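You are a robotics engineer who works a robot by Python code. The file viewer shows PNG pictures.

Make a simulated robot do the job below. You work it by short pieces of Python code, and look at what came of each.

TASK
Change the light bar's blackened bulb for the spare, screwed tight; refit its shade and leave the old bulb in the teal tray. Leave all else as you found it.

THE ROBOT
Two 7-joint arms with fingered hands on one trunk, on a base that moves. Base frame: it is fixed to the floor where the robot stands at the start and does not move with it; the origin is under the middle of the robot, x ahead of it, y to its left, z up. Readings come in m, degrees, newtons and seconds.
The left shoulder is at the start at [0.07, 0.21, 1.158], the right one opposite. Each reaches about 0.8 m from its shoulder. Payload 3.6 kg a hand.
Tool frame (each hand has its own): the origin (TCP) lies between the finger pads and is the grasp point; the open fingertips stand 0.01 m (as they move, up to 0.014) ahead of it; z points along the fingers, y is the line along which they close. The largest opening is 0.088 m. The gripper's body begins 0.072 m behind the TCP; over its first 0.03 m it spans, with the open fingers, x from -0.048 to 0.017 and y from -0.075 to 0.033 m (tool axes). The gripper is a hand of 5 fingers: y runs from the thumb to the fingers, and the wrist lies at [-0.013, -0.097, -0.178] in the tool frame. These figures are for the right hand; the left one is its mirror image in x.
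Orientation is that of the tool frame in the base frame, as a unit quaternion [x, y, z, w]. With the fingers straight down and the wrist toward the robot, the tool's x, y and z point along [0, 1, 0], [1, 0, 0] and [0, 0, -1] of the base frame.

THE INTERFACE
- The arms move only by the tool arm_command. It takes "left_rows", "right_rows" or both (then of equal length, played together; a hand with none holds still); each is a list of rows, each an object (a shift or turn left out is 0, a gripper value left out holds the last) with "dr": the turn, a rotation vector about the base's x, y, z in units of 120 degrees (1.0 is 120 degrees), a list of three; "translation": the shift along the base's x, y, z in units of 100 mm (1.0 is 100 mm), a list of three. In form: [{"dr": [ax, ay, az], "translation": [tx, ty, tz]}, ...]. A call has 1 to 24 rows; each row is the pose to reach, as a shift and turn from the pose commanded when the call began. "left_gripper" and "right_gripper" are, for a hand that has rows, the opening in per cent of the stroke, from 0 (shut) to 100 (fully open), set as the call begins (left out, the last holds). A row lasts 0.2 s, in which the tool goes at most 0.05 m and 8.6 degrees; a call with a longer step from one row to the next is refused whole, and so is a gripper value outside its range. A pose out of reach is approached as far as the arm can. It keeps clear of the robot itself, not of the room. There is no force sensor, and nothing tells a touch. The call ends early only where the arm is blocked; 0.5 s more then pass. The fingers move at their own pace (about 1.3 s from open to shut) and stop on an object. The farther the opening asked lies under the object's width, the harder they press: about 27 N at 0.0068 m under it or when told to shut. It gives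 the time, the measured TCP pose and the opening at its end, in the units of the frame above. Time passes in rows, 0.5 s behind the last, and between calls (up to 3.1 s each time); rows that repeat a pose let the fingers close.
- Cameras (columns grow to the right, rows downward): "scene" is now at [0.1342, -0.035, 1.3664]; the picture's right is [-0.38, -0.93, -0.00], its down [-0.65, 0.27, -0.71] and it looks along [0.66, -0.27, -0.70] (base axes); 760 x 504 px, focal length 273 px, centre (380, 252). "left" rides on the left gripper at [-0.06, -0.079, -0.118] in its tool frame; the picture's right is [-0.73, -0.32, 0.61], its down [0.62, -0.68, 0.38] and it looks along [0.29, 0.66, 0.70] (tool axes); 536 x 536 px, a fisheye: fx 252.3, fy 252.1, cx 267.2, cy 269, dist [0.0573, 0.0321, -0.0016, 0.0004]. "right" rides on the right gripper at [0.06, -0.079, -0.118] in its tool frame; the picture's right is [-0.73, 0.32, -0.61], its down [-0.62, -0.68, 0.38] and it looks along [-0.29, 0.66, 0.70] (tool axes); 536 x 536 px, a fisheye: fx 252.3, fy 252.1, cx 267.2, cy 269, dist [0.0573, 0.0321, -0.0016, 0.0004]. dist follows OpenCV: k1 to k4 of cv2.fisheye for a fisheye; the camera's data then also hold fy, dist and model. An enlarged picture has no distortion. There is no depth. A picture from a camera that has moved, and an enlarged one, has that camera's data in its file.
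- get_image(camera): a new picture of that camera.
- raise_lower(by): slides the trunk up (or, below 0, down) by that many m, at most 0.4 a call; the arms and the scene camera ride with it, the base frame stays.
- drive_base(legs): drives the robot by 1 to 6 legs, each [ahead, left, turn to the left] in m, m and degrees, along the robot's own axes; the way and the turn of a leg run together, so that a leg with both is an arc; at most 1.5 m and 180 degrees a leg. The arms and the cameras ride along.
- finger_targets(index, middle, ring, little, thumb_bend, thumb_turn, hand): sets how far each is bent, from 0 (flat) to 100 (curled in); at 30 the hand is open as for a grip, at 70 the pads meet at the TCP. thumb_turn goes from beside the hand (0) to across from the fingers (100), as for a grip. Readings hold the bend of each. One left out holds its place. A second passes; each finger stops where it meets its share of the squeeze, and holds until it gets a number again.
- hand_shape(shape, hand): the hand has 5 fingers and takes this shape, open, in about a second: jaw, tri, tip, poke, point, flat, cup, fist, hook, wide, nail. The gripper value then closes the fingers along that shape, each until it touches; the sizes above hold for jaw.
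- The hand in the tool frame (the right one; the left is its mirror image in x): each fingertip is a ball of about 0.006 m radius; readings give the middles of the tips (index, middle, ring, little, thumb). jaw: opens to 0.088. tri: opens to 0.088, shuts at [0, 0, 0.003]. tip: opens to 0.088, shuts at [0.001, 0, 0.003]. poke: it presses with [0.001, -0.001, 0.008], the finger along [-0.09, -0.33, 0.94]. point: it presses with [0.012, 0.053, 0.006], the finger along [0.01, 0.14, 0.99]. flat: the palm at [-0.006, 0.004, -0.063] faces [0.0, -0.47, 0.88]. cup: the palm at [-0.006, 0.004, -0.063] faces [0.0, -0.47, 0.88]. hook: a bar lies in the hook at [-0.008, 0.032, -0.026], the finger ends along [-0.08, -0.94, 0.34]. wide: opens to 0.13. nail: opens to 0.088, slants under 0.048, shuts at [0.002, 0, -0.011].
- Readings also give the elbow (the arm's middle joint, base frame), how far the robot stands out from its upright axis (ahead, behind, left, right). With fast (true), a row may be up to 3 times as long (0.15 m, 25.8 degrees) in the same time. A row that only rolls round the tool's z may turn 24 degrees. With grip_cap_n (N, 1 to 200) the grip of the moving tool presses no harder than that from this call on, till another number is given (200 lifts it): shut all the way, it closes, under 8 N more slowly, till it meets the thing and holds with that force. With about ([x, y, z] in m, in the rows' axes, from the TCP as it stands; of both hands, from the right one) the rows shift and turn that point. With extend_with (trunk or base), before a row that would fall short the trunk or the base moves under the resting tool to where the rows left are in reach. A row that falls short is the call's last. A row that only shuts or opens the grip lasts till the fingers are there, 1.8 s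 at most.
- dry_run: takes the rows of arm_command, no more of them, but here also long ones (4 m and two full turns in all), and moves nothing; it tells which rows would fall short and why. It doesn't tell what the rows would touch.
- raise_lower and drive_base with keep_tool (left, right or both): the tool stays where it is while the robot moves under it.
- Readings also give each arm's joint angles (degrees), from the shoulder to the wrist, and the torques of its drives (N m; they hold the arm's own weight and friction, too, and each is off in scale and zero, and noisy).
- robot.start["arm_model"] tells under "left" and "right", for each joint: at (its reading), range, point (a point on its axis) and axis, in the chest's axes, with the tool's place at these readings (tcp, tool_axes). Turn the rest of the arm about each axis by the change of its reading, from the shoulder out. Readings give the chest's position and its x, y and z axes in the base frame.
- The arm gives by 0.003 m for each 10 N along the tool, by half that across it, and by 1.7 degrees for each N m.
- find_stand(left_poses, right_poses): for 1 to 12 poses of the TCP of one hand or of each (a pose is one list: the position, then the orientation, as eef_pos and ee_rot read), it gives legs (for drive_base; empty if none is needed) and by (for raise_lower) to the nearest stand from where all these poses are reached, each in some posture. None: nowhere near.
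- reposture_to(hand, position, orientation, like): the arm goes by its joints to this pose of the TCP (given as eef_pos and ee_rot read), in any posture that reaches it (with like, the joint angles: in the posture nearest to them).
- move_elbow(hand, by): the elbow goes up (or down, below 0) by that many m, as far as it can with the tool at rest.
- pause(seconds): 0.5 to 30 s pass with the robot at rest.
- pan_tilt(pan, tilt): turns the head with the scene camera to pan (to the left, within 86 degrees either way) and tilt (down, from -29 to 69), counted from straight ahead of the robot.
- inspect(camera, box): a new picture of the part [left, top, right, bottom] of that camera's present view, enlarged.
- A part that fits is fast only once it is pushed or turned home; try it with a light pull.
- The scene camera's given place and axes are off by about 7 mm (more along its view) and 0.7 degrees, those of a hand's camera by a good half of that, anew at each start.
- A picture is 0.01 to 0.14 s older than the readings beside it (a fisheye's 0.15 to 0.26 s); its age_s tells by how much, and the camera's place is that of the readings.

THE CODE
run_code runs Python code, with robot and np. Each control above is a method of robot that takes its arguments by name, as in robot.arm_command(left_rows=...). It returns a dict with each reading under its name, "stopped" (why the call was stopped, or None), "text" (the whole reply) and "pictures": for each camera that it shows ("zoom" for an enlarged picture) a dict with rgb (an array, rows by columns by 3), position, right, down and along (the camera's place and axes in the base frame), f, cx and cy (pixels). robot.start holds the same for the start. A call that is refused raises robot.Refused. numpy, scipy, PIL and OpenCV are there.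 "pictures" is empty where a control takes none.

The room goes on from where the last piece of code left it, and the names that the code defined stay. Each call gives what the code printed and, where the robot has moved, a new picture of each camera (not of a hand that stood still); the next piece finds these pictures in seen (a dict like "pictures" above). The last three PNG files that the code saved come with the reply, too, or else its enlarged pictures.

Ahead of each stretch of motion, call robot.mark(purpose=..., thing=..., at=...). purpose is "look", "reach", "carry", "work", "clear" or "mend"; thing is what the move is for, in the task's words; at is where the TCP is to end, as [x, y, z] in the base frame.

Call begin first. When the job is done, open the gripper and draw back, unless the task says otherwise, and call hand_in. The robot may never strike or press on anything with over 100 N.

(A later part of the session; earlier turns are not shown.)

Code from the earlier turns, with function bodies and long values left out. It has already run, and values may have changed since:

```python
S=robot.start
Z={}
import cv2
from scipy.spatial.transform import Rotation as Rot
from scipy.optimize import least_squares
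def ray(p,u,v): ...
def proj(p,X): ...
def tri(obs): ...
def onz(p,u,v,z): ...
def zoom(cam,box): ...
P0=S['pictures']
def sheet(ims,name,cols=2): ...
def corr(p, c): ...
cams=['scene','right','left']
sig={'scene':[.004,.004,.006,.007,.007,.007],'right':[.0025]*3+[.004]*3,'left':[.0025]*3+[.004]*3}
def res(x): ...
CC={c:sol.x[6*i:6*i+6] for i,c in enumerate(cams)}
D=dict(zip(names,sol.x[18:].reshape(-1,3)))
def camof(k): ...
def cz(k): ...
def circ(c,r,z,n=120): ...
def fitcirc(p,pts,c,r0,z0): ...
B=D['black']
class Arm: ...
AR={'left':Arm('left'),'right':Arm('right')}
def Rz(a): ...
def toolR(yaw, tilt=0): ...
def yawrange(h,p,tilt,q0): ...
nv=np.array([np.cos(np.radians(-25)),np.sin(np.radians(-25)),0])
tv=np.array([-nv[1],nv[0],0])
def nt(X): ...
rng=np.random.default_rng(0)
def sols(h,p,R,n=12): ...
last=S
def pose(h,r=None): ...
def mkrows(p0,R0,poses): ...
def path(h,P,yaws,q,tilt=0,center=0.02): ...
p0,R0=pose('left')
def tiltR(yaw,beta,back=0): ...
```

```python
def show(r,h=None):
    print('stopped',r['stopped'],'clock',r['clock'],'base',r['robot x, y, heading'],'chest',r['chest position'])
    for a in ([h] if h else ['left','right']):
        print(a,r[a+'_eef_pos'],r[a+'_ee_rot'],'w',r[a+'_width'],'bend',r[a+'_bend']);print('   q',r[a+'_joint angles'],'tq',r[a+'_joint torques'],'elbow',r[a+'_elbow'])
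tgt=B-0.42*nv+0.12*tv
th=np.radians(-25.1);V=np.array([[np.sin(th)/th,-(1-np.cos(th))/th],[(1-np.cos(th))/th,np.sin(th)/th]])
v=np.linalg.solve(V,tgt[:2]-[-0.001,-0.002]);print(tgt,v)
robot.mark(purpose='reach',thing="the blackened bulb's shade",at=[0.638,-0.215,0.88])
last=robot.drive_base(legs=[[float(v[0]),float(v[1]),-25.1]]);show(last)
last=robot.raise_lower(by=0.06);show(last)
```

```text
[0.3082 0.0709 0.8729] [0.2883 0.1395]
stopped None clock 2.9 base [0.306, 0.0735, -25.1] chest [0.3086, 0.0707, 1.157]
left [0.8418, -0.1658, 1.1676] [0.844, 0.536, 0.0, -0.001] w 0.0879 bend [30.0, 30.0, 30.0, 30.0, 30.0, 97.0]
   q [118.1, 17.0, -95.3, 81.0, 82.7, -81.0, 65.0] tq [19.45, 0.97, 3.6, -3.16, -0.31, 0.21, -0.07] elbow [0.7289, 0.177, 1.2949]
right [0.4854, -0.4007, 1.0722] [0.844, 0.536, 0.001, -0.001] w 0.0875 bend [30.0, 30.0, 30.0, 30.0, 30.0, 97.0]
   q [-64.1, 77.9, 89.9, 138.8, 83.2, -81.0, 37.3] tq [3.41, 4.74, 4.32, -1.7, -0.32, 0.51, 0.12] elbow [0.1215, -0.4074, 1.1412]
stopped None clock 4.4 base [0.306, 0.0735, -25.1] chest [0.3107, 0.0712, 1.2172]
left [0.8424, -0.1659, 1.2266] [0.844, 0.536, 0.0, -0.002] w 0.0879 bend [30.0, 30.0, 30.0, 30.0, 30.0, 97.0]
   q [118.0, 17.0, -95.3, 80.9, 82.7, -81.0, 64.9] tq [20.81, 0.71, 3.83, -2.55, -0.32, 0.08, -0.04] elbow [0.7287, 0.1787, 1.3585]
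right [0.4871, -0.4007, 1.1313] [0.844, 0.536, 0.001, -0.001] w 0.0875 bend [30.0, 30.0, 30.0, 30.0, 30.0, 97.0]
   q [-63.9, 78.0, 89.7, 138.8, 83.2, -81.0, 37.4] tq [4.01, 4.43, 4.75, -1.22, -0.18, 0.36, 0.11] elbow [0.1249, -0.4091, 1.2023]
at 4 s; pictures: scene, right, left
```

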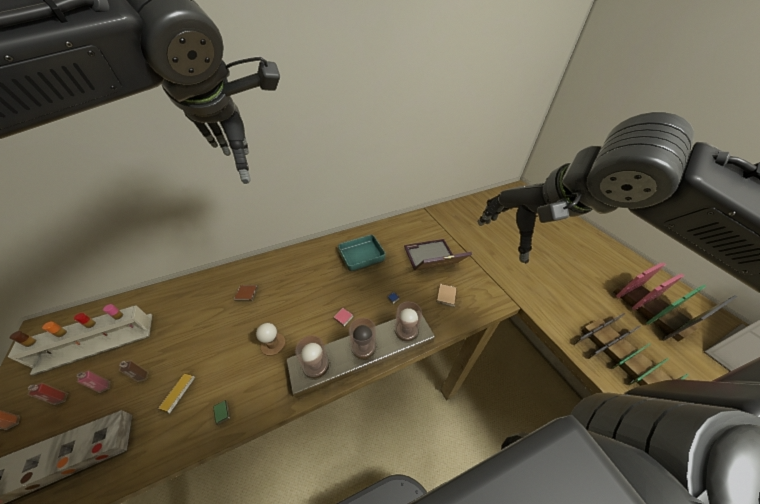

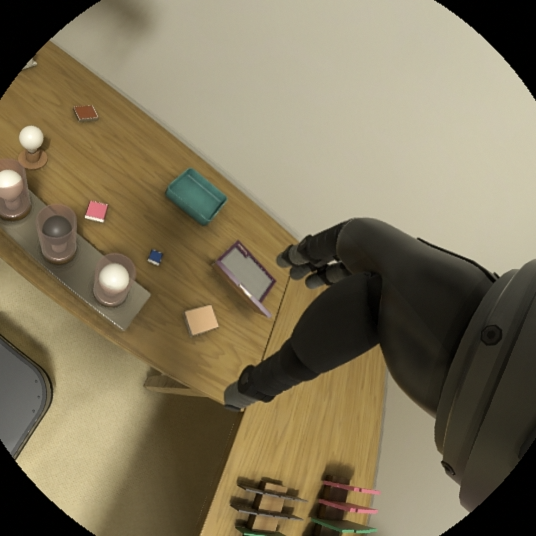

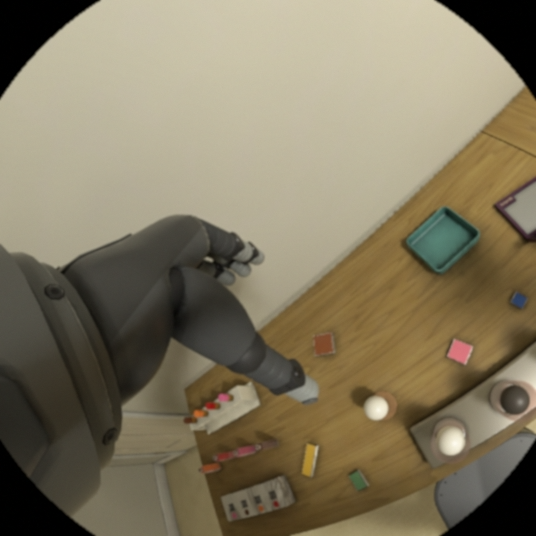

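```python
from scipy.ndimage import map_coordinates, gaussian_filter
def zoom_at(cam,X,half,base=None):
    p=base or seen[cam]
    u,v=proj(corr(p,CC[cam]),X)[0]
    W,H=p['rgb'].shape[1],p['rgb'].shape[0]
    u=min(max(u,half),W-half);v=min(max(v,half),H-half)
    return zoom(cam,[u-half,v-half,u+half,v+half])
def fitsphere(p,X,r=0.022,search=0.25,sign=0,n=120,draw=None,mask=None):
    # p uncorrected or corrected camera; returns direction (in p's given axes), angular radius, pixel of centre
    d=X-p['position'];dist=np.linalg.norm(d);d=d/dist;al=np.arcsin(r/dist)
    img=gaussian_filter(p['rgb'].astype(float),(1,1,0))
    for it,sr in enumerate([search,search*0.5,0.06,0.04]):
        e1=np.cross(d,[0.3,0.2,1]);e1/=np.linalg.norm(e1);e2=np.cross(d,e1)
        dirs=[];pix=[];wt=[]
        for t in np.linspace(0,2*np.pi,n,endpoint=False):
            a=al*np.linspace(1-sr,1+sr,81)
            dd=np.cos(a)[:,None]*d+np.sin(a)[:,None]*(np.cos(t)*e1+np.sin(t)*e2)
            uv=proj(p,p['position']+dd)
            if uv.min()<2 or uv[:,0].max()>img.shape[1]-3 or uv[:,1].max()>img.shape[0]-3: continue
            prof=np.stack([map_coordinates(img[...,c],[uv[:,1],uv[:,0]],order=1) for c in range(3)],1)
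            g=np.gradient(prof,axis=0)
            gm=np.linalg.norm(g,axis=1) if sign==0 else sign*g.sum(1)
            k=int(np.argmax(gm))
            if k in(0,80) or gm[k]<=0:continue
            if mask is not None and not mask(*uv[k]): continue
            dirs.append(dd[k]);pix.append(uv[k]);wt.append(gm[k])
        dirs=np.array(dirs);pix=np.array(pix)
        best=None
        for _ in range(400):
            i=rng.choice(len(dirs),3,replace=False)
            try: w=np.linalg.solve(dirs[i],np.ones(3))
            except: continue
            nw=np.linalg.norm(w)
            if nw<=1: continue
            a2=np.arccos(1/nw)
            if abs(a2/al-1)>0.15: continue
            e=np.abs(np.arccos(np.clip(dirs@w/nw,-1,1))-a2);inl=e<0.015*al
            if best is None or inl.sum()>best.sum():best=inl
        w=np.linalg.lstsq(dirs[best],np.ones(best.sum()),rcond=None)[0]
        al=np.arccos(1/np.linalg.norm(w));d=w/np.linalg.norm(w)
    c=proj(p,p['position']+d)[0]
    if draw is not None:
        for (u,v),b in zip(pix,best): cv2.circle(draw,(int(round(u)),int(round(v))),1,(0,255,0) if b else (255,0,0),-1)
    return dict(d=d,al=al,uv=c,n=int(best.sum()))
OB=[]  # (cam, picture without rgb, name, u, v, angular radius)
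def addobs(cam,p,name,sign,X=None,ims=None,**kw):
    im=p['rgb'].copy()
    f=fitsphere(corr(p,CC[cam]),D[name] if X is None else X,sign=sign,draw=im,**kw)
    OB.append((cam,{k:v for k,v in p.items() if k!='rgb'},name,f['uv'][0],f['uv'][1],f['al']))
    q=corr(p,CC[cam]);X=D[name] if X is None else X
    print(cam,name,f['uv'].round(1),'pred',proj(q,X)[0].round(1),'n',f['n'],'r',round(np.sin(f['al'])*np.linalg.norm(X-q['position']),5))
    if ims is not None: ims.append(im)
    return f
ims=[]
for k,nm,sg in [('s_mid','black',1),('r_mid','black',1),('l_mid','black',1),('s_sp','spare',-1),('r_L','spare',-1),('l_L','spare',-1),('s_sp','L',-1),('r_L','L',-1),('l_L','L',-1),('s_R','R',-1),('r_R','R',-1)]:
    addobs(camof(k),Z[k],nm,sg)
for cam,nm,sg in [('scene','black',1),('scene','spare',-1),('scene','L',-1),('scene','R',-1),('right','black',1),('right','spare',-1),('right','R',-1),('left','black',1),('left','spare',-1),('left','L',-1)]:
    p=zoom_at(cam,D[nm],40);Z[cam[0]+'2_'+nm]=p
    addobs(cam,p,nm,sg,ims=ims)
sheet(ims[:4],'a.png');sheet(ims[4:],'b.png',3)
```

```text
scene black [356.5 186. ] pred [357.6 185.8] n 110 r 0.02195
right black [304.7 256.4] pred [304. 255.] n 107 r 0.02204
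left black [222.5 261.4] pred [227.1 259.1] n 109 r 0.02198
scene spare [289.2 118.6] pred [290.  118.6] n 94 r 0.02217
right spare [420.5 168.1] pred [420.5 166.6] n 89 r 0.02209
left spare [ 97.7 150.6] pred [ 99.  150.9] n 109 r 0.02206
scene L [465.6 266.7] pred [465.4 267.5] n 98 r 0.02214
right L [318.6 263.1] pred [317.5 261.6] n 97 r 0.02218
left L [360.5 274.5] pred [363.8 274.2] n 110 r 0.02218
scene R [294.3 168.6] pred [296.1 168. ] n 96 r 0.02224
right R [282.5 158.3] pred [282.7 158. ] n 112 r 0.02221
scene black [383.5 253.2] pred [383.4 254.2] n 110 r 0.02195
scene spare [383.3 250.6] pred [382.4 252.1] n 116 r 0.02211
scene L [385.1 252.2] pred [383.8 254.5] n 110 r 0.0222
scene R [381.7 253.2] pred [382.7 253.8] n 103 r 0.02227
right black [319.6 285.4] pred [307.7 289.6] n 112 r 0.02198
right spare [257.8 442. ] pred [253.4 442.8] n 78 r 0.02209
right R [307.5 260.1] pred [294.9 267.1] n 120 r 0.02224
left black [309.3  99.3] pred [309.7  99.6] n 87 r 0.02175
left spare [241.7 233.8] pred [241.8 239.5] n 111 r 0.02212
left L [218.2 216.5] pred [220.  220.6] n 108 r 0.02221
at 4 s; pictures: a.png, b.png
```

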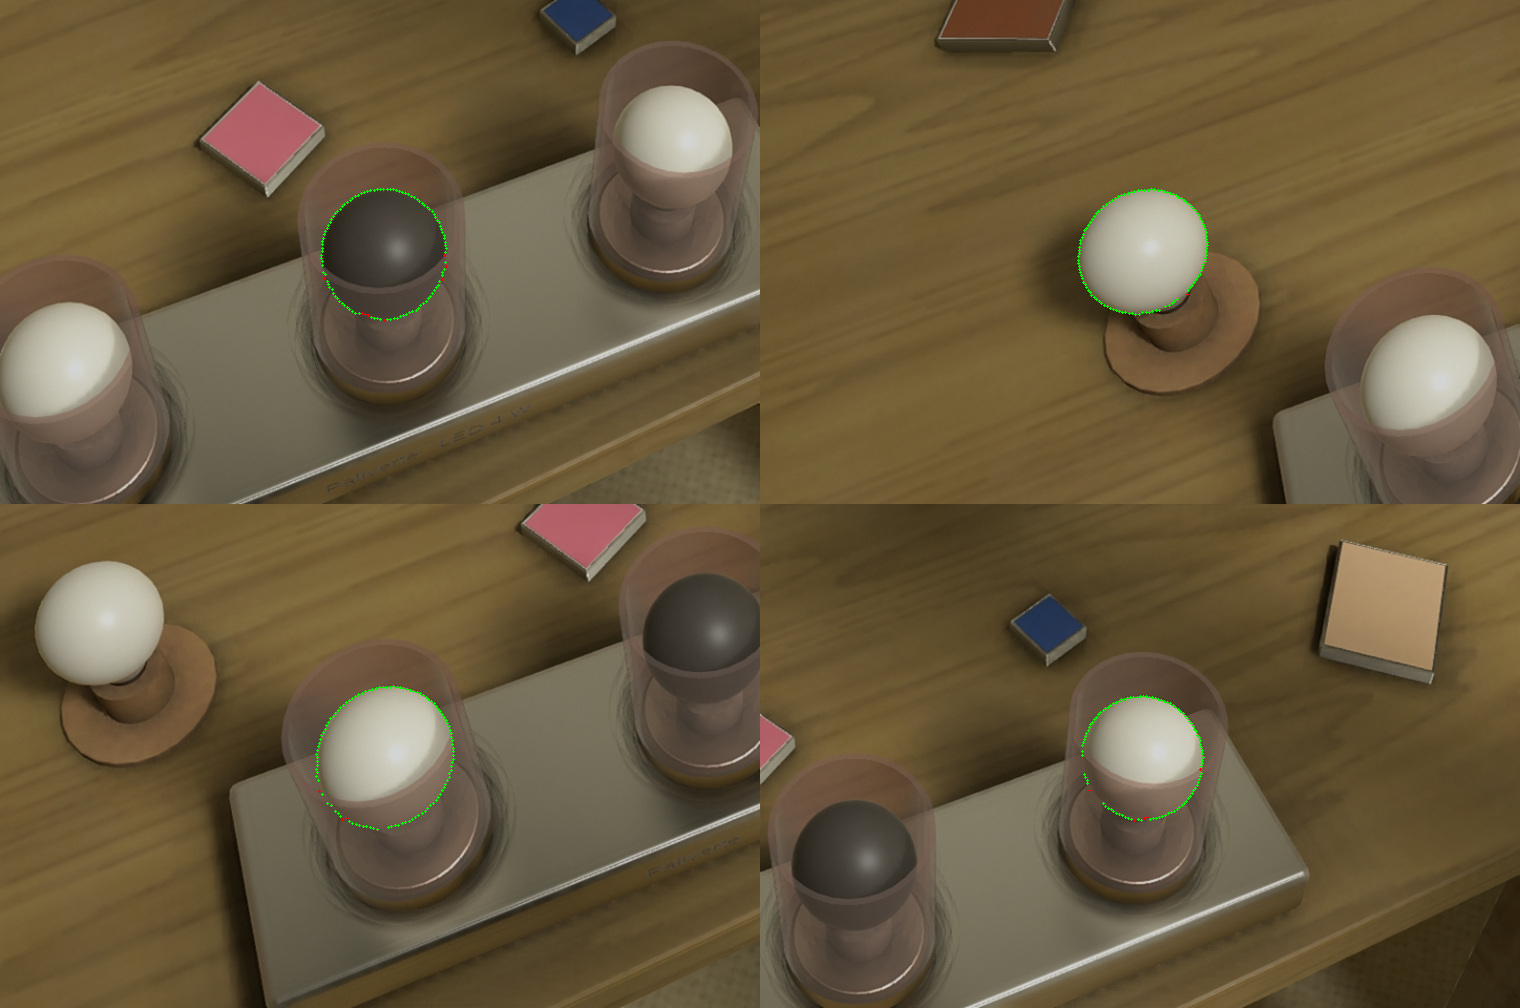

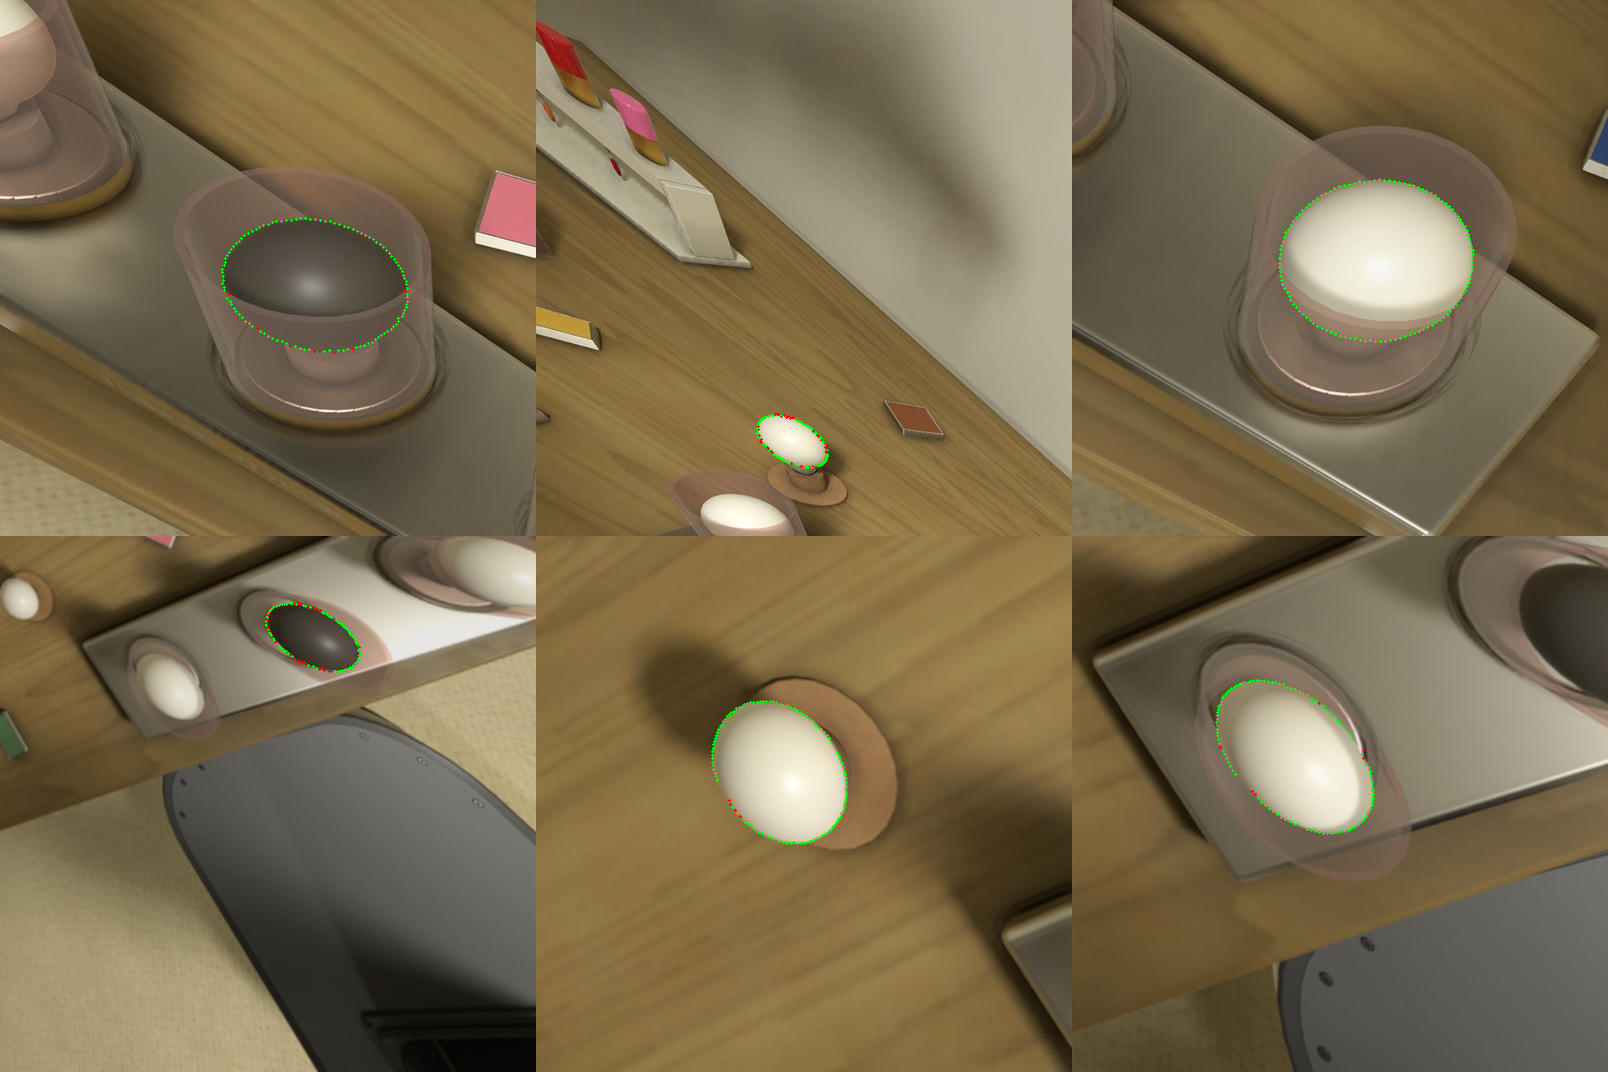

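```python
BN=['black','L','R','spare']
def BA(verbose=True,use=None,posesig=(0.0004,0.0012)):
    global CC,RB
    O=[o for o in OB if o[2] in BN] if use is None else use
    nm=sorted(set(o[2] for o in O))
    keys=[];ki=[]
    for o in O:
        k=(o[0],)+tuple(np.round(o[1]['position'],4))
        if k not in keys: keys.append(k)
        ki.append(keys.index(k))
    n0=18+3*len(nm)+2
    def res(x):
        C={c:x[6*i:6*i+6] for i,c in enumerate(cams)};X=dict(zip(nm,x[18:18+3*len(nm)].reshape(-1,3)));rw,rb=x[n0-2:n0];N=x[n0:].reshape(-1,6);r=[]
        for o,k in zip(O,ki):
            q=corr(o[1],C[o[0]]+N[k]);oo,d=ray(q,o[3],o[4]);w=X[o[2]]-oo;L=np.linalg.norm(w)
            r+=list(np.cross(w/L,d)/0.0005)
            r.append((np.sin(o[5])*L-(rb if o[2].startswith('black') else rw))/0.00008)
        for c in cams: r+=list(C[c]/sig[c])
        r+=list((N/([posesig[0]]*3+[posesig[1]]*3)).ravel())
        r+=[(X['black'][2]-X['L'][2])/.0005,(X['L'][2]-X['R'][2])/.0003]
        r+=list((X['L']+X['R']-2*X['black'])[:2]/.0002)
        r.append((rw-rb)/0.0003)
        return np.array(r)
    x0=np.r_[np.concatenate([CC[c] for c in cams]),np.concatenate([D[n] for n in nm]),0.022,0.022,np.zeros(6*len(keys))]
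    s=least_squares(res,x0,loss='soft_l1',x_scale=1e-3)
    sd=np.sqrt(np.diag(np.linalg.inv(s.jac.T@s.jac)))
    CC={c:s.x[6*i:6*i+6] for i,c in enumerate(cams)}
    for i,n in enumerate(nm): D[n]=s.x[18+3*i:21+3*i]
    RB=s.x[n0-2:n0]
    if verbose:
        print('cost',s.cost,'radii',RB)
        for i,c in enumerate(cams):print(c,CC[c]*1000,sd[6*i:6*i+6]*1000)
        for i,n in enumerate(nm):print(n,D[n],sd[18+3*i:21+3*i]*1000)
BA()
```

```text
cost 14.274901032147934 radii [0.0223 0.0221]
scene [ 1.8598 -1.2936 -8.7035 -5.513  11.367  -3.3463] [2.6101 2.5902 2.5478 3.5557 3.5751 2.5797]
right [-3.5676  0.6855  0.8996 -3.3114  2.5312  1.0894] [2.204  1.5372 1.808  2.8911 3.0199 2.4089]
left [-0.2797 -0.178  -1.5654 -1.7828 -1.3729  0.0599] [2.1172 1.8644 2.2228 2.8406 3.0869 2.6627]
L [ 0.6875 -0.1112  0.8697] [2.1755 2.5216 3.0846]
R [ 0.5898 -0.3191  0.8696] [1.7144 1.7853 3.0967]
black [ 0.6387 -0.2151  0.8697] [1.9212 2.1186 3.0925]
spare [ 0.8224 -0.0763  0.8403] [2.7353 2.8719 3.3145]
at 4 s; pictures: none, as the robot has not moved
```

```python
from scipy.interpolate import PchipInterpolator, CubicSpline
from scipy.spatial.transform import Slerp
CMD={h:pose(h) for h in ('left','right')}
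def ease(n):
    t=np.arange(1,n+1)/n;a=min(0.3,2.0/n)
    def s(t):
        v=1/(1-a)
        return np.where(t<a,v*t*t/(2*a),np.where(t>1-a,1-v*(1-t)**2/(2*a),v*(t-a/2)))
    return s(t)
def plan(start,wps,step=0.04,turn=7.5,n=None):
    P=np.array([start[0]]+[w[0] for w in wps]);Rs=Rot.from_matrix([start[1]]+[w[1] for w in wps])
    seg=[max(np.linalg.norm(P[i+1]-P[i])/step,np.degrees((Rs[i+1]*Rs[i].inv()).magnitude())/turn,1e-3) for i in range(len(wps))]
    T=np.r_[0,np.cumsum(seg)];f=PchipInterpolator(T,P);sl=Slerp(T,Rs)
    tt=np.linspace(0,T[-1],400);pp=f(tt);rr=sl(tt)
    c=np.r_[0,np.cumsum(np.maximum(np.linalg.norm(np.diff(pp,axis=0),axis=1)/step,np.degrees((rr[1:]*rr[:-1].inv()).magnitude())/turn)+1e-9)]
    if n is None: n=max(2,int(np.ceil(max(c[-1]+2,0) if c[-1]>4.7 else c[-1]/0.7)))
    ts=np.clip(np.interp(ease(n)*c[-1],c,tt),0,T[-1])
    return [(f(t),sl(t).as_matrix()) for t in ts]
def go(left=None,right=None,dry=False,**kw):
    global last
    a={}
    for h,ps in (('left',left),('right',right)):
        if ps is not None: a[h+'_rows']=mkrows(*CMD[h],ps)
    if dry:
        r=robot.dry_run(**a);print(r['text'].split('\n')[0]);return r
    last=robot.arm_command(**a,**kw)
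    for h,ps in (('left',left),('right',right)):
        if ps is not None:
            CMD[h]=(np.array(ps[-1][0]),ps[-1][1]) if last['stopped'] is None else pose(h)
            p,R=pose(h)
            print(h,'rows',len(ps),'at',p,'err mm',((p-ps[-1][0])*1000).round(1),'rot err',Rot.from_matrix(R@ps[-1][1].T).as_rotvec(degrees=True).round(2),'w',last[h+'_width'])
            print('   q',last[h+'_joint angles'],'tq',last[h+'_joint torques'],'bend',last[h+'_bend'])
    if last['stopped']: print('STOPPED',last['stopped'],last['text'][:600])
    return last
B=D['black'].copy()
YL=-70
tp=np.array([B[0],B[1],0.945])
ps=plan(CMD['left'],[(np.array([B[0]+0.03,B[1]+0.01,1.03]),toolR(YL+8)),(tp,toolR(YL))])
r=go(left=ps,dry=True)
if 'every row' in r['text']:
    robot.mark(purpose='reach',thing="the blackened bulb's shade",at=[float(B[0]),float(B[1]),0.878])
    last=robot.hand_shape(shape='tri',hand='left')
    go(left=ps)
    print(last['left_fingertips'])
```

```text
every row is in reach
left rows 11 at [ 0.6383 -0.2115  0.9484] err mm [-0.4  3.6  3.4] rot err [ 0.02 -0.11 -0.08] w 0.0864
   q [96.8, 8.7, -112.9, 109.8, 49.6, -51.1, 76.1] tq [18.68, 0.47, 3.9, -0.51, -0.23, 0.07, 0.01] bend [31.0, 30.0, 95.0, 97.0, 30.0, 97.0]
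[[-0.0065, 0.0493, 0.001], [0.0068, 0.0504, 0.0037], [0.0214, -0.0053, -0.0474], [0.0305, -0.007, -0.0525], [-0.0007, -0.05, 0.0008]]
at 9 s; pictures: scene, left
```

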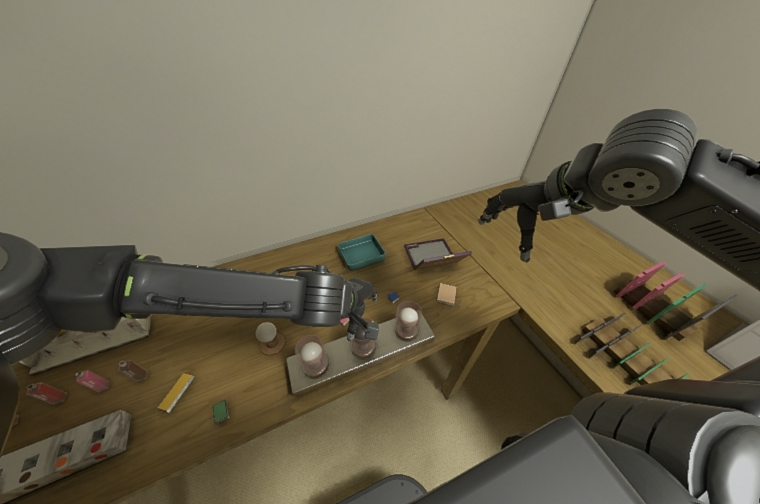

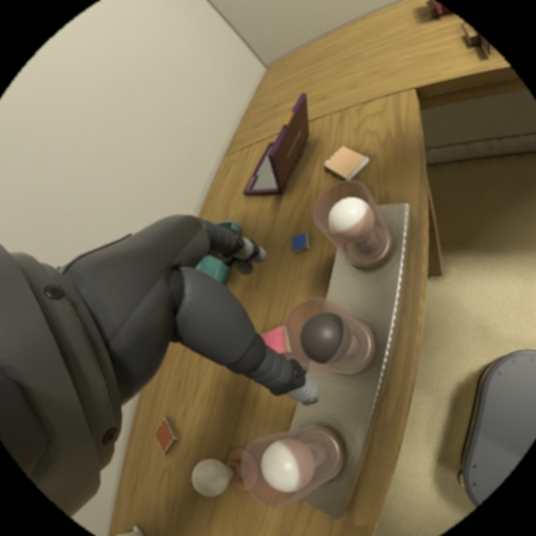

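```python
def toolpose_from_cam(p,h):
    # TCP pose that belongs to a hand camera picture
    M=np.stack([p['right'],p['down'],p['along']],1)
    R=M@CAMR[h].T
    return p['position']-R@CAMP[h],R
CAMR={};CAMP={}
for h in ('left','right'):
    p,R=pose(h,S);c=P0[h]
    CAMR[h]=R.T@np.stack([c['right'],c['down'],c['along']],1);CAMP[h]=R.T@(c['position']-p)
    print(CAMP[h])
r=robot.get_image(camera='left');print(r.keys())
print(toolpose_from_cam(seen['left'],'left')[0],last['chest position'],last['chest axes'])
ims=[]
for cam,nm,sg in [('left','black',1),('left','R',-1),('left','L',-1),('left','spare',-1)]:
    p=zoom_at(cam,D[nm],55 if nm!='spare' else 35);Z[cam[0]+'3_'+nm]=p
    addobs(cam,p,nm,sg,ims=ims)
sheet(ims,'a.png')
BA()
```

```text
[-0.0604 -0.0791 -0.1173]
[ 0.0598 -0.079  -0.1182]
dict_keys(['stopped', 'text', 'taken', 'pictures'])
[ 0.6388 -0.2138  0.9473] [0.3101, 0.0705, 1.2141] [[0.905, -0.4255, -0.002], [0.4255, 0.905, 0.0016], [0.0011, -0.0023, 1.0]]
left black [249.1 258.2] pred [245.2 247.5] n 116 r 0.02208
left R [246.9 301.7] pred [245.2 292.8] n 102 r 0.02245
left L [263.5 229.4] pred [259.1 222.3] n 115 r 0.0222
left spare [295.7 241.6] pred [289.7 234.1] n 108 r 0.02222
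cost 16.134787932370763 radii [0.0224 0.0222]
scene [ 1.3131 -0.9393 -9.1774 -5.8214 10.3963 -3.3209] [2.0671 2.4149 2.0568 3.3165 3.2314 2.2111]
right [-4.4437  0.3811  1.1753 -3.2662  2.8999  0.904 ] [1.7193 1.2895 1.6582 2.7171 2.8019 2.0367]
left [-0.6655 -1.057  -0.9254 -3.0591 -2.5407  2.5309] [1.4391 1.1965 1.6415 2.2141 2.6221 1.7831]
L [ 0.6888 -0.1102  0.868 ] [0.9363 1.0214 2.1912]
R [ 0.591  -0.3186  0.868 ] [0.8705 0.9334 2.1748]
black [ 0.6398 -0.2143  0.868 ] [0.863  0.9345 2.1842]
spare [ 0.8243 -0.075   0.8384] [1.1551 1.2742 2.3207]
at 9 s; pictures: a.png
```

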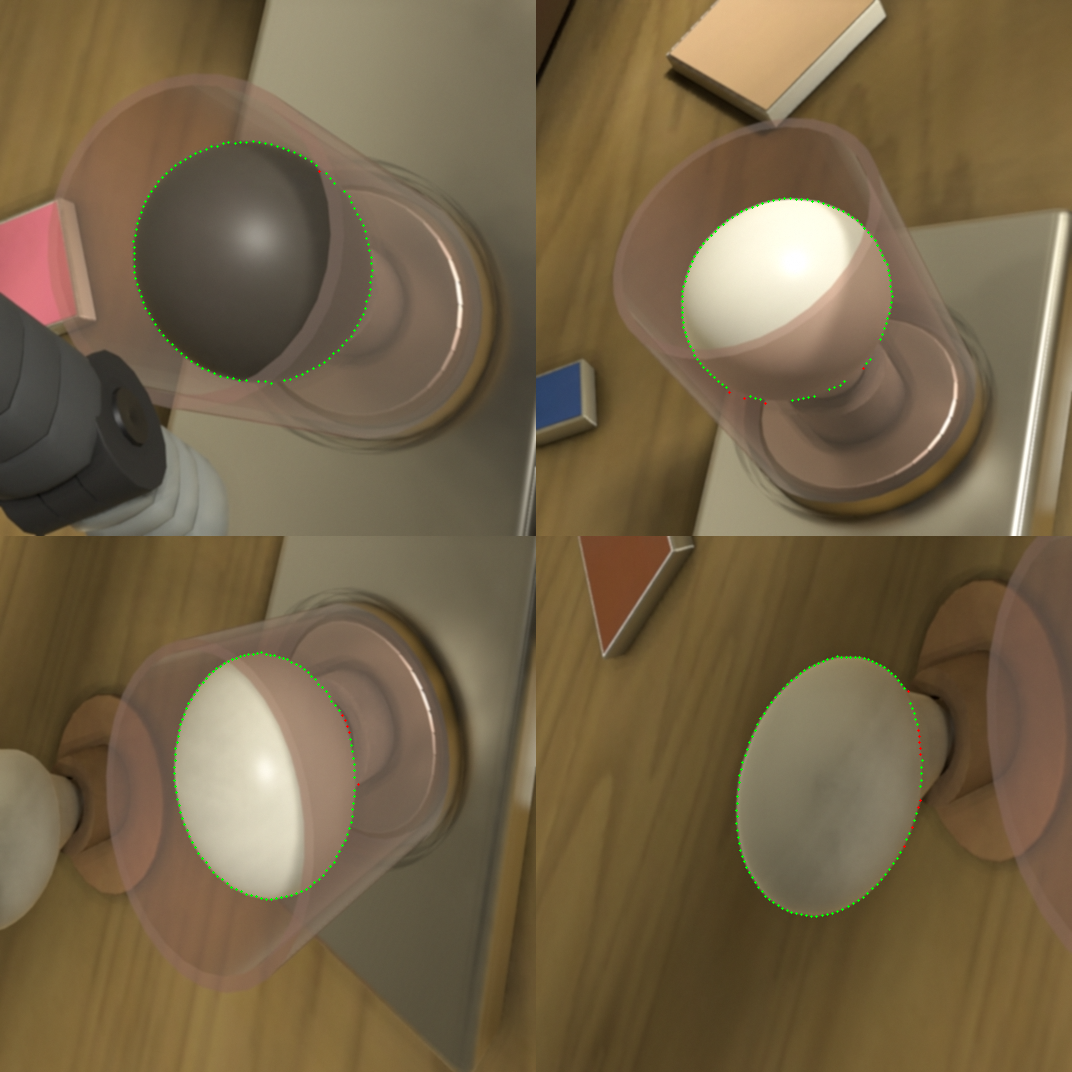

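```python
CAMP['left']=np.array([-0.06,-0.079,-0.118]);CAMP['right']=np.array([0.06,-0.079,-0.118])
def rest(h):
    return toolpose_from_cam(robot.get_image(camera=h)['pictures'][h],h)
B=D['black'].copy()
CMD['left']=(rest('left')[0],CMD['left'][1]);print(CMD['left'][0])
G=np.array([B[0],B[1],0.874])
robot.mark(purpose='reach',thing="the blackened bulb's shade",at=[float(x) for x in G])
go(left=plan(CMD['left'],[(G,toolR(YL))],step=0.025),left_gripper=88)
go(left=[CMD['left']],left_gripper=0,grip_cap_n=10)
print(last['left_fingertips'])
```

```text
[ 0.6384 -0.2138  0.9465]
left rows 5 at [ 0.6391 -0.2126  0.8736] err mm [-0.7  1.7 -0.4] rot err [ 0.11  0.02 -0.19] w 0.0761
   q [86.5, 6.8, -117.7, 103.3, 37.9, -48.3, 78.9] tq [17.53, -0.16, 3.78, -0.28, -0.28, 0.03, 0.01] bend [35.0, 35.0, 95.0, 97.0, 36.0, 98.0]
left rows 1 at [ 0.639  -0.2123  0.8739] err mm [-0.8  2.  -0.1] rot err [ 0.11  0.02 -0.19] w 0.0513
   q [86.5, 6.8, -117.7, 103.3, 38.0, -48.3, 78.8] tq [18.63, -0.88, 3.83, -0.39, -0.41, 0.05, 0.01] bend [47.0, 47.0, 99.0, 100.0, 47.0, 99.0]
[[-0.0069, 0.0312, 0.0036], [0.0072, 0.0304, 0.0025], [0.0191, -0.0053, -0.0516], [0.0295, -0.0069, -0.0572], [-0.0003, -0.0321, 0.0034]]
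at 12 s; pictures: scene, left
```

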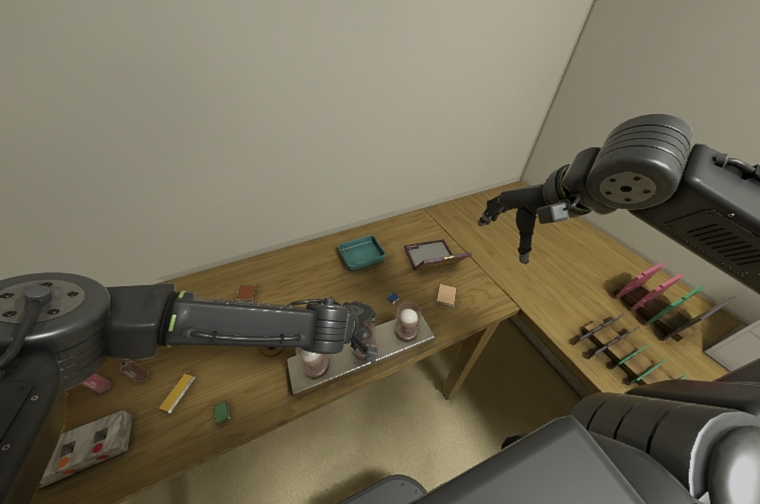

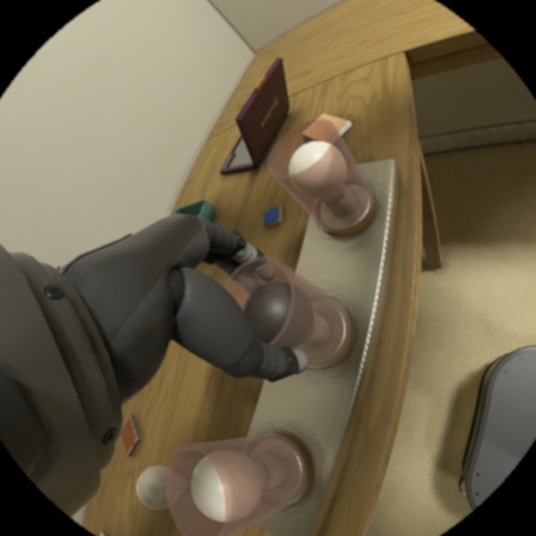

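```python
seated=dict(pose=rest('left'),cmd=CMD['left'],read=pose('left'))
Z['l_seat']=zoom('left',[225,245,375,395])
print(seated['pose'][0])
ims=[Z['l_seat']['rgb']]
addobs('left',Z['l_seat'],'black',1,ims=ims)
p=zoom_at('left',D['R'],55);addobs('left',p,'R',-1,ims=ims)
robot.mark(purpose='carry',thing="the shade",at=[0.72,0.08,0.93])
p0,R0=CMD['left']
go(left=[(p0+[0,0,z],R0) for z in (0.003,0.008,0.013)])
Z['l_up']=zoom('left',[225,245,375,395]);ims.append(Z['l_up']['rgb'])
ims.append(zoom('scene',[280,290,440,400])['rgb'])
sheet(ims,'a.png')
```

```text
[ 0.6396 -0.2122  0.8727]
left black [182.  233.1] pred [175.6 231.3] n 84 r 0.02219
left R [253.1 299.7] pred [246.5 299. ] n 112 r 0.02257
left rows 3 at [ 0.6401 -0.2136  0.8871] err mm [0.3 0.7 0.1] rot err [0.   0.   0.04] w 0.0492
   q [88.0, 7.2, -116.7, 104.5, 39.8, -49.1, 78.3] tq [19.22, 0.03, 4.23, 0.15, -0.21, 0.08, -0.01] bend [47.0, 47.0, 100.0, 100.0, 48.0, 99.0]
at 13 s; pictures: scene, left, a.png
```

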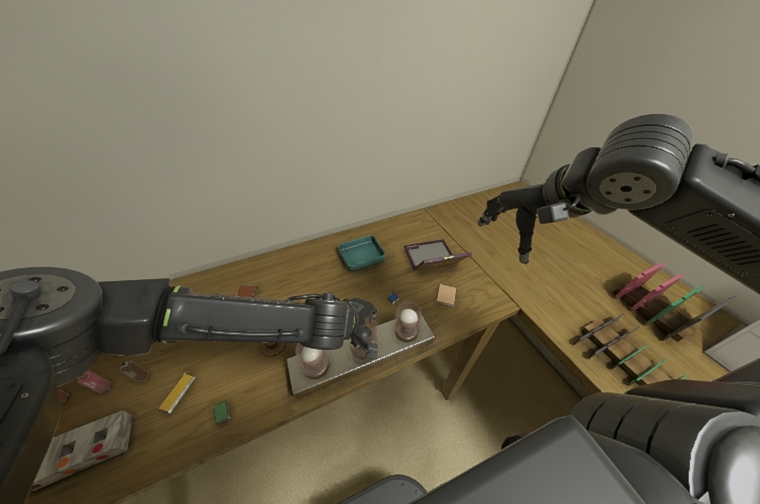

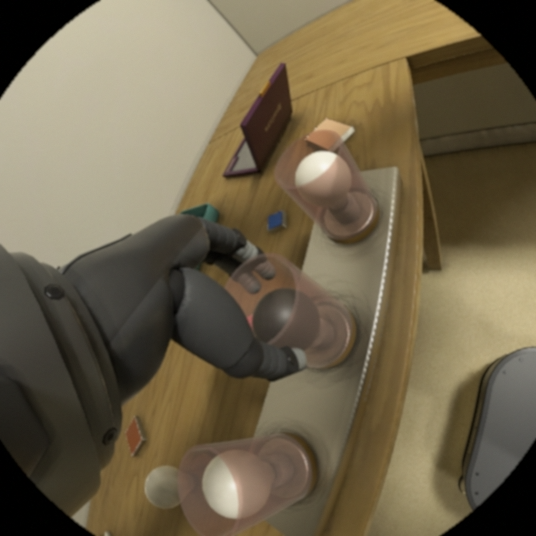

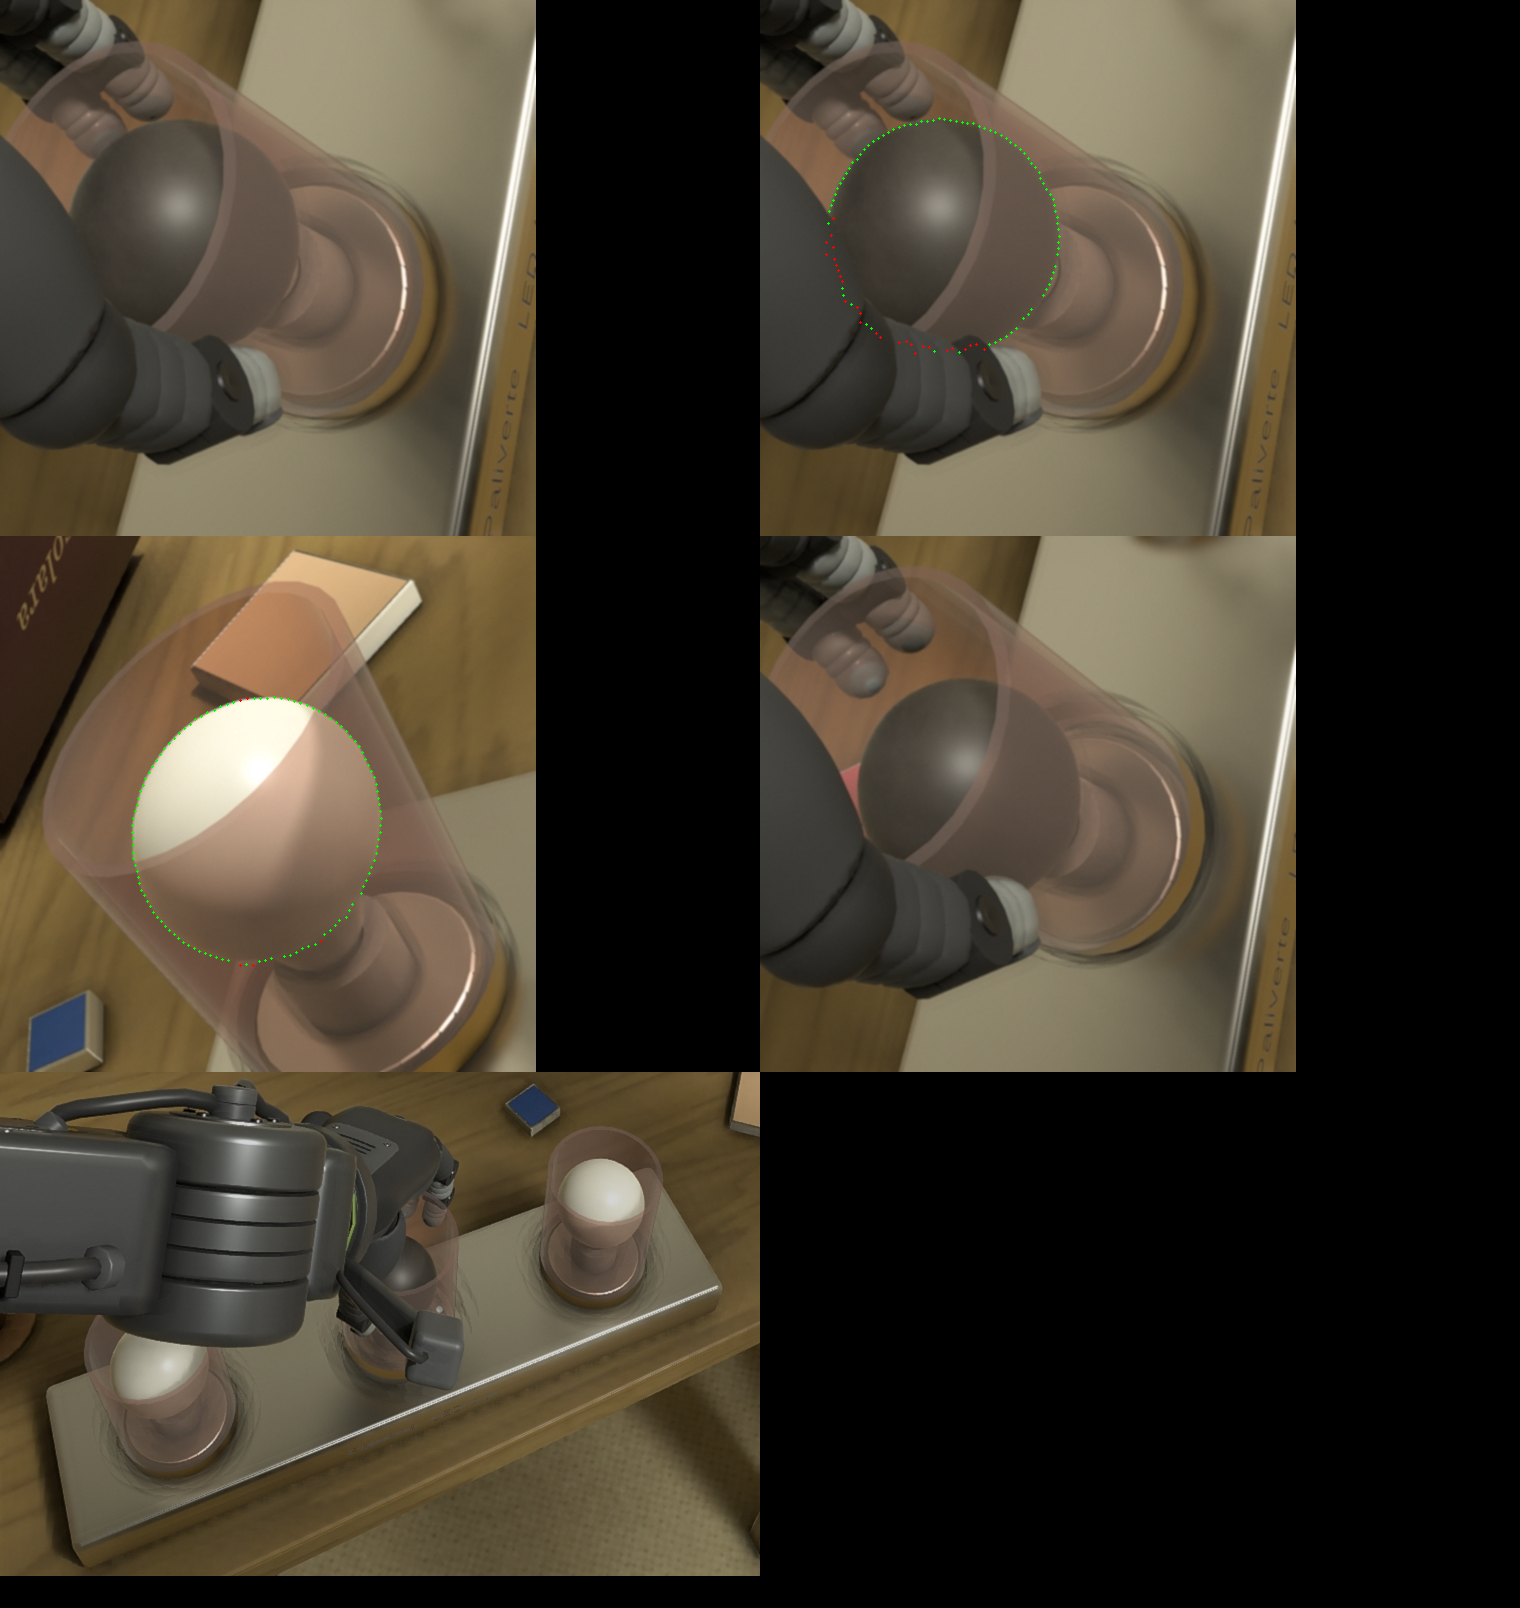

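```python
print(last['left_fingertips'],last['left_width'])
Z['l_up2']=zoom('left',[205,235,375,405])
a=cv2.resize(Z['l_seat']['rgb'],None,fx=1.6,fy=1.6,interpolation=cv2.INTER_CUBIC);b=cv2.resize(Z['l_up']['rgb'],None,fx=1.6,fy=1.6,interpolation=cv2.INTER_CUBIC)
sheet([a,b],'a.png')
print(rest('left')[0])
```

```text
[[-0.0078, 0.0319, 0.0034], [0.0072, 0.0304, 0.0025], [0.0205, -0.0037, -0.0538], [0.0307, -0.0057, -0.0593], [-0.0003, -0.0321, 0.0034]] 0.0492
[ 0.6393 -0.2135  0.8859]
at 13 s; pictures: a.png
```

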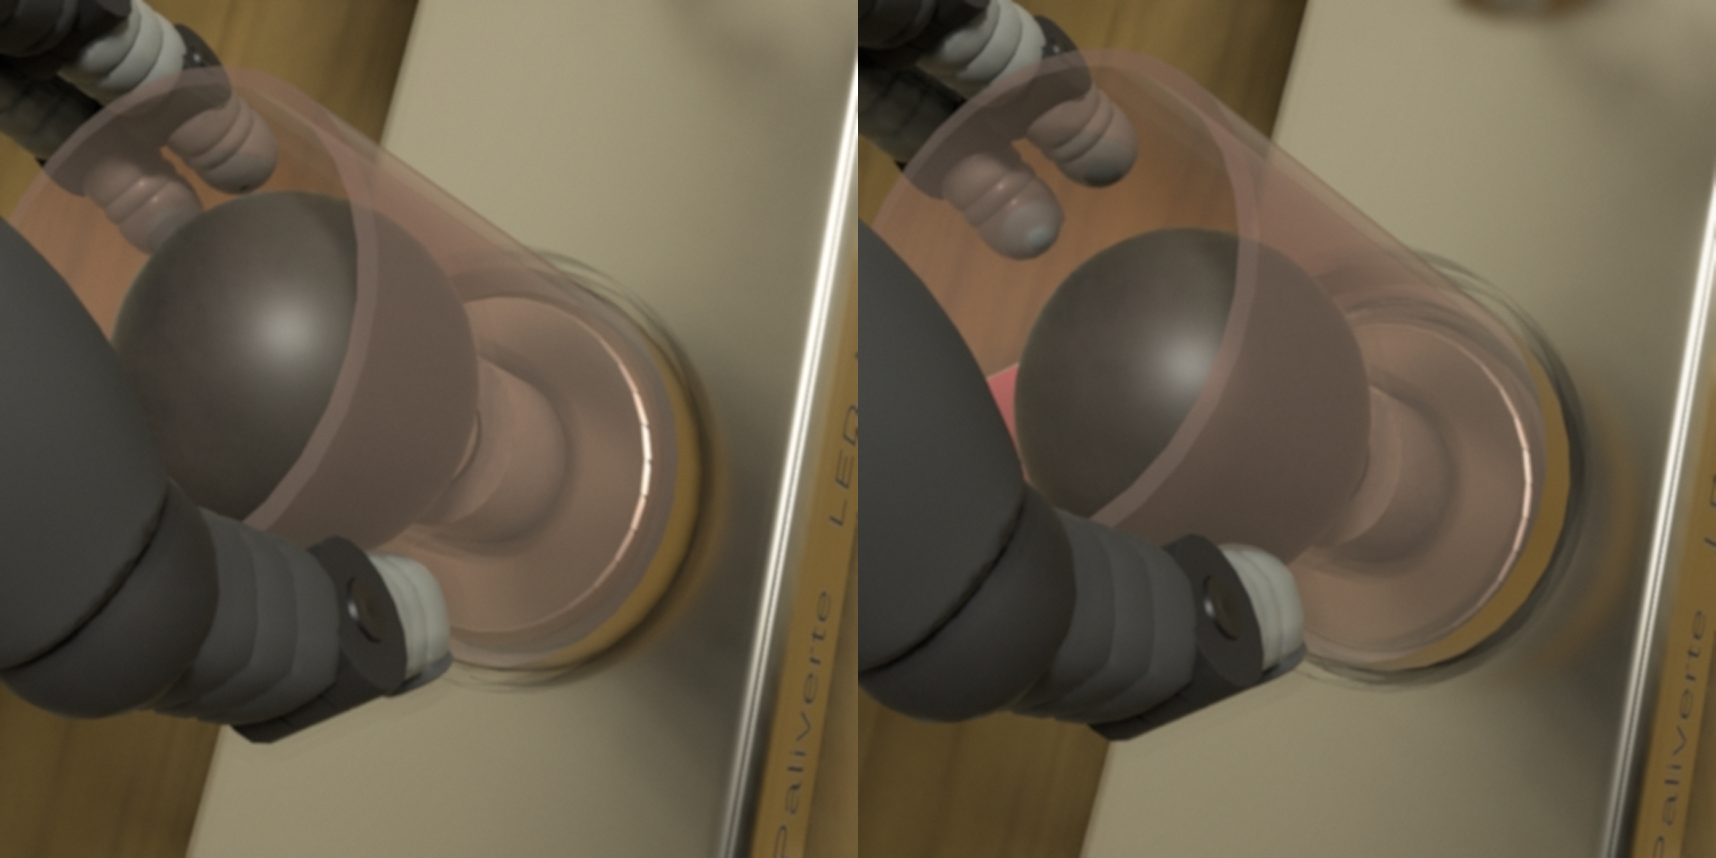

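```python
def intool(p,h):
    # the picture's camera, corrected, in the tool frame
    q=dict(p);q['position']=CAMP[h].copy();q['right'],q['down'],q['along']=CAMR[h].T
    return corr(q,CC[h])
BA(verbose=True)
def fitrim(q,pts,x0,r=None):
    def f(x): return [np.hypot(*(onz(q,u,v,x[2])[:2]-x[:2]))-(r or x[3]) for u,v in pts]
    s=least_squares(f,x0,x_scale=1e-3);return (s.x*1000).round(1),(np.abs(s.fun).max()*1000).round(2)
q=intool(Z['l_seat'],'left')
a=np.array([(240,66),(140,100),(40,180),(378,230),(372,310),(325,440),(265,528)])/1.6
b=np.array([(252,48),(142,90),(42,175),(404,215),(392,300),(332,440),(257,522)])/1.6
print(fitrim(q,a,[0,0,-0.02],0.0285),fitrim(q,b,[0,0,-0.02],0.0285))
print('bulb in tool',seated['pose'][1].T@(D['black']-seated['pose'][0])*1000)
pp,RR=rest('left');print('bulb in tool now',RR.T@(D['black']-pp)*1000)
def drawpts(im,uv,col,s=1):
    for u,v in uv*s:
        if abs(u)<5000 and abs(v)<5000: cv2.circle(im,(int(round(u)),int(round(v))),1,col,-1)
ims=[]
for k,pts in (('l_seat',a),('l_up',b)):
    c=fitrim(q,pts,[0,0,-0.02],0.0285)[0]/1000
    im=cv2.resize(Z[k]['rgb'],None,fx=1.6,fy=1.6,interpolation=cv2.INTER_CUBIC)
    drawpts(im,proj(q,circ(c,0.0285,c[2],80)),(0,255,0),1.6);drawpts(im,proj(q,circ(c,0.0285,c[2]+0.080,80)),(0,255,255),1.6);ims.append(im)
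sheet(ims,'a.png')
```

```text
cost 18.412952070331542 radii [0.0225 0.0222]
scene [ 1.1794 -0.8677 -9.6011 -6.2816 10.1375 -3.5702] [2.0506 2.4239 2.0298 3.3335 3.218  2.1778]
right [-4.7047  0.4022  1.0855 -3.3413  2.7057  0.6233] [1.7268 1.2761 1.6388 2.6864 2.7577 1.9959]
left [-1.097  -0.8553 -0.7098 -3.7136 -2.1133  2.4057] [1.442  1.1857 1.5973 2.1597 2.5495 1.7288]
L [ 0.6888 -0.1097  0.8674] [0.8527 1.0357 2.1634]
R [ 0.591  -0.3183  0.8675] [0.8225 0.93   2.1447]
black [ 0.6399 -0.214   0.8674] [0.7968 0.9464 2.1539]
spare [ 0.8245 -0.0744  0.8377] [1.0433 1.2899 2.2875]
(array([ -0.5,   2.2, -19.9]), np.float64(0.97)) (array([ -3.6,   2.8, -20. ]), np.float64(1.28))
bulb in tool [-0.357   1.7497  5.2521]
bulb in tool now [ 0.3848  0.6017 18.4451]
at 13 s; pictures: a.png
```

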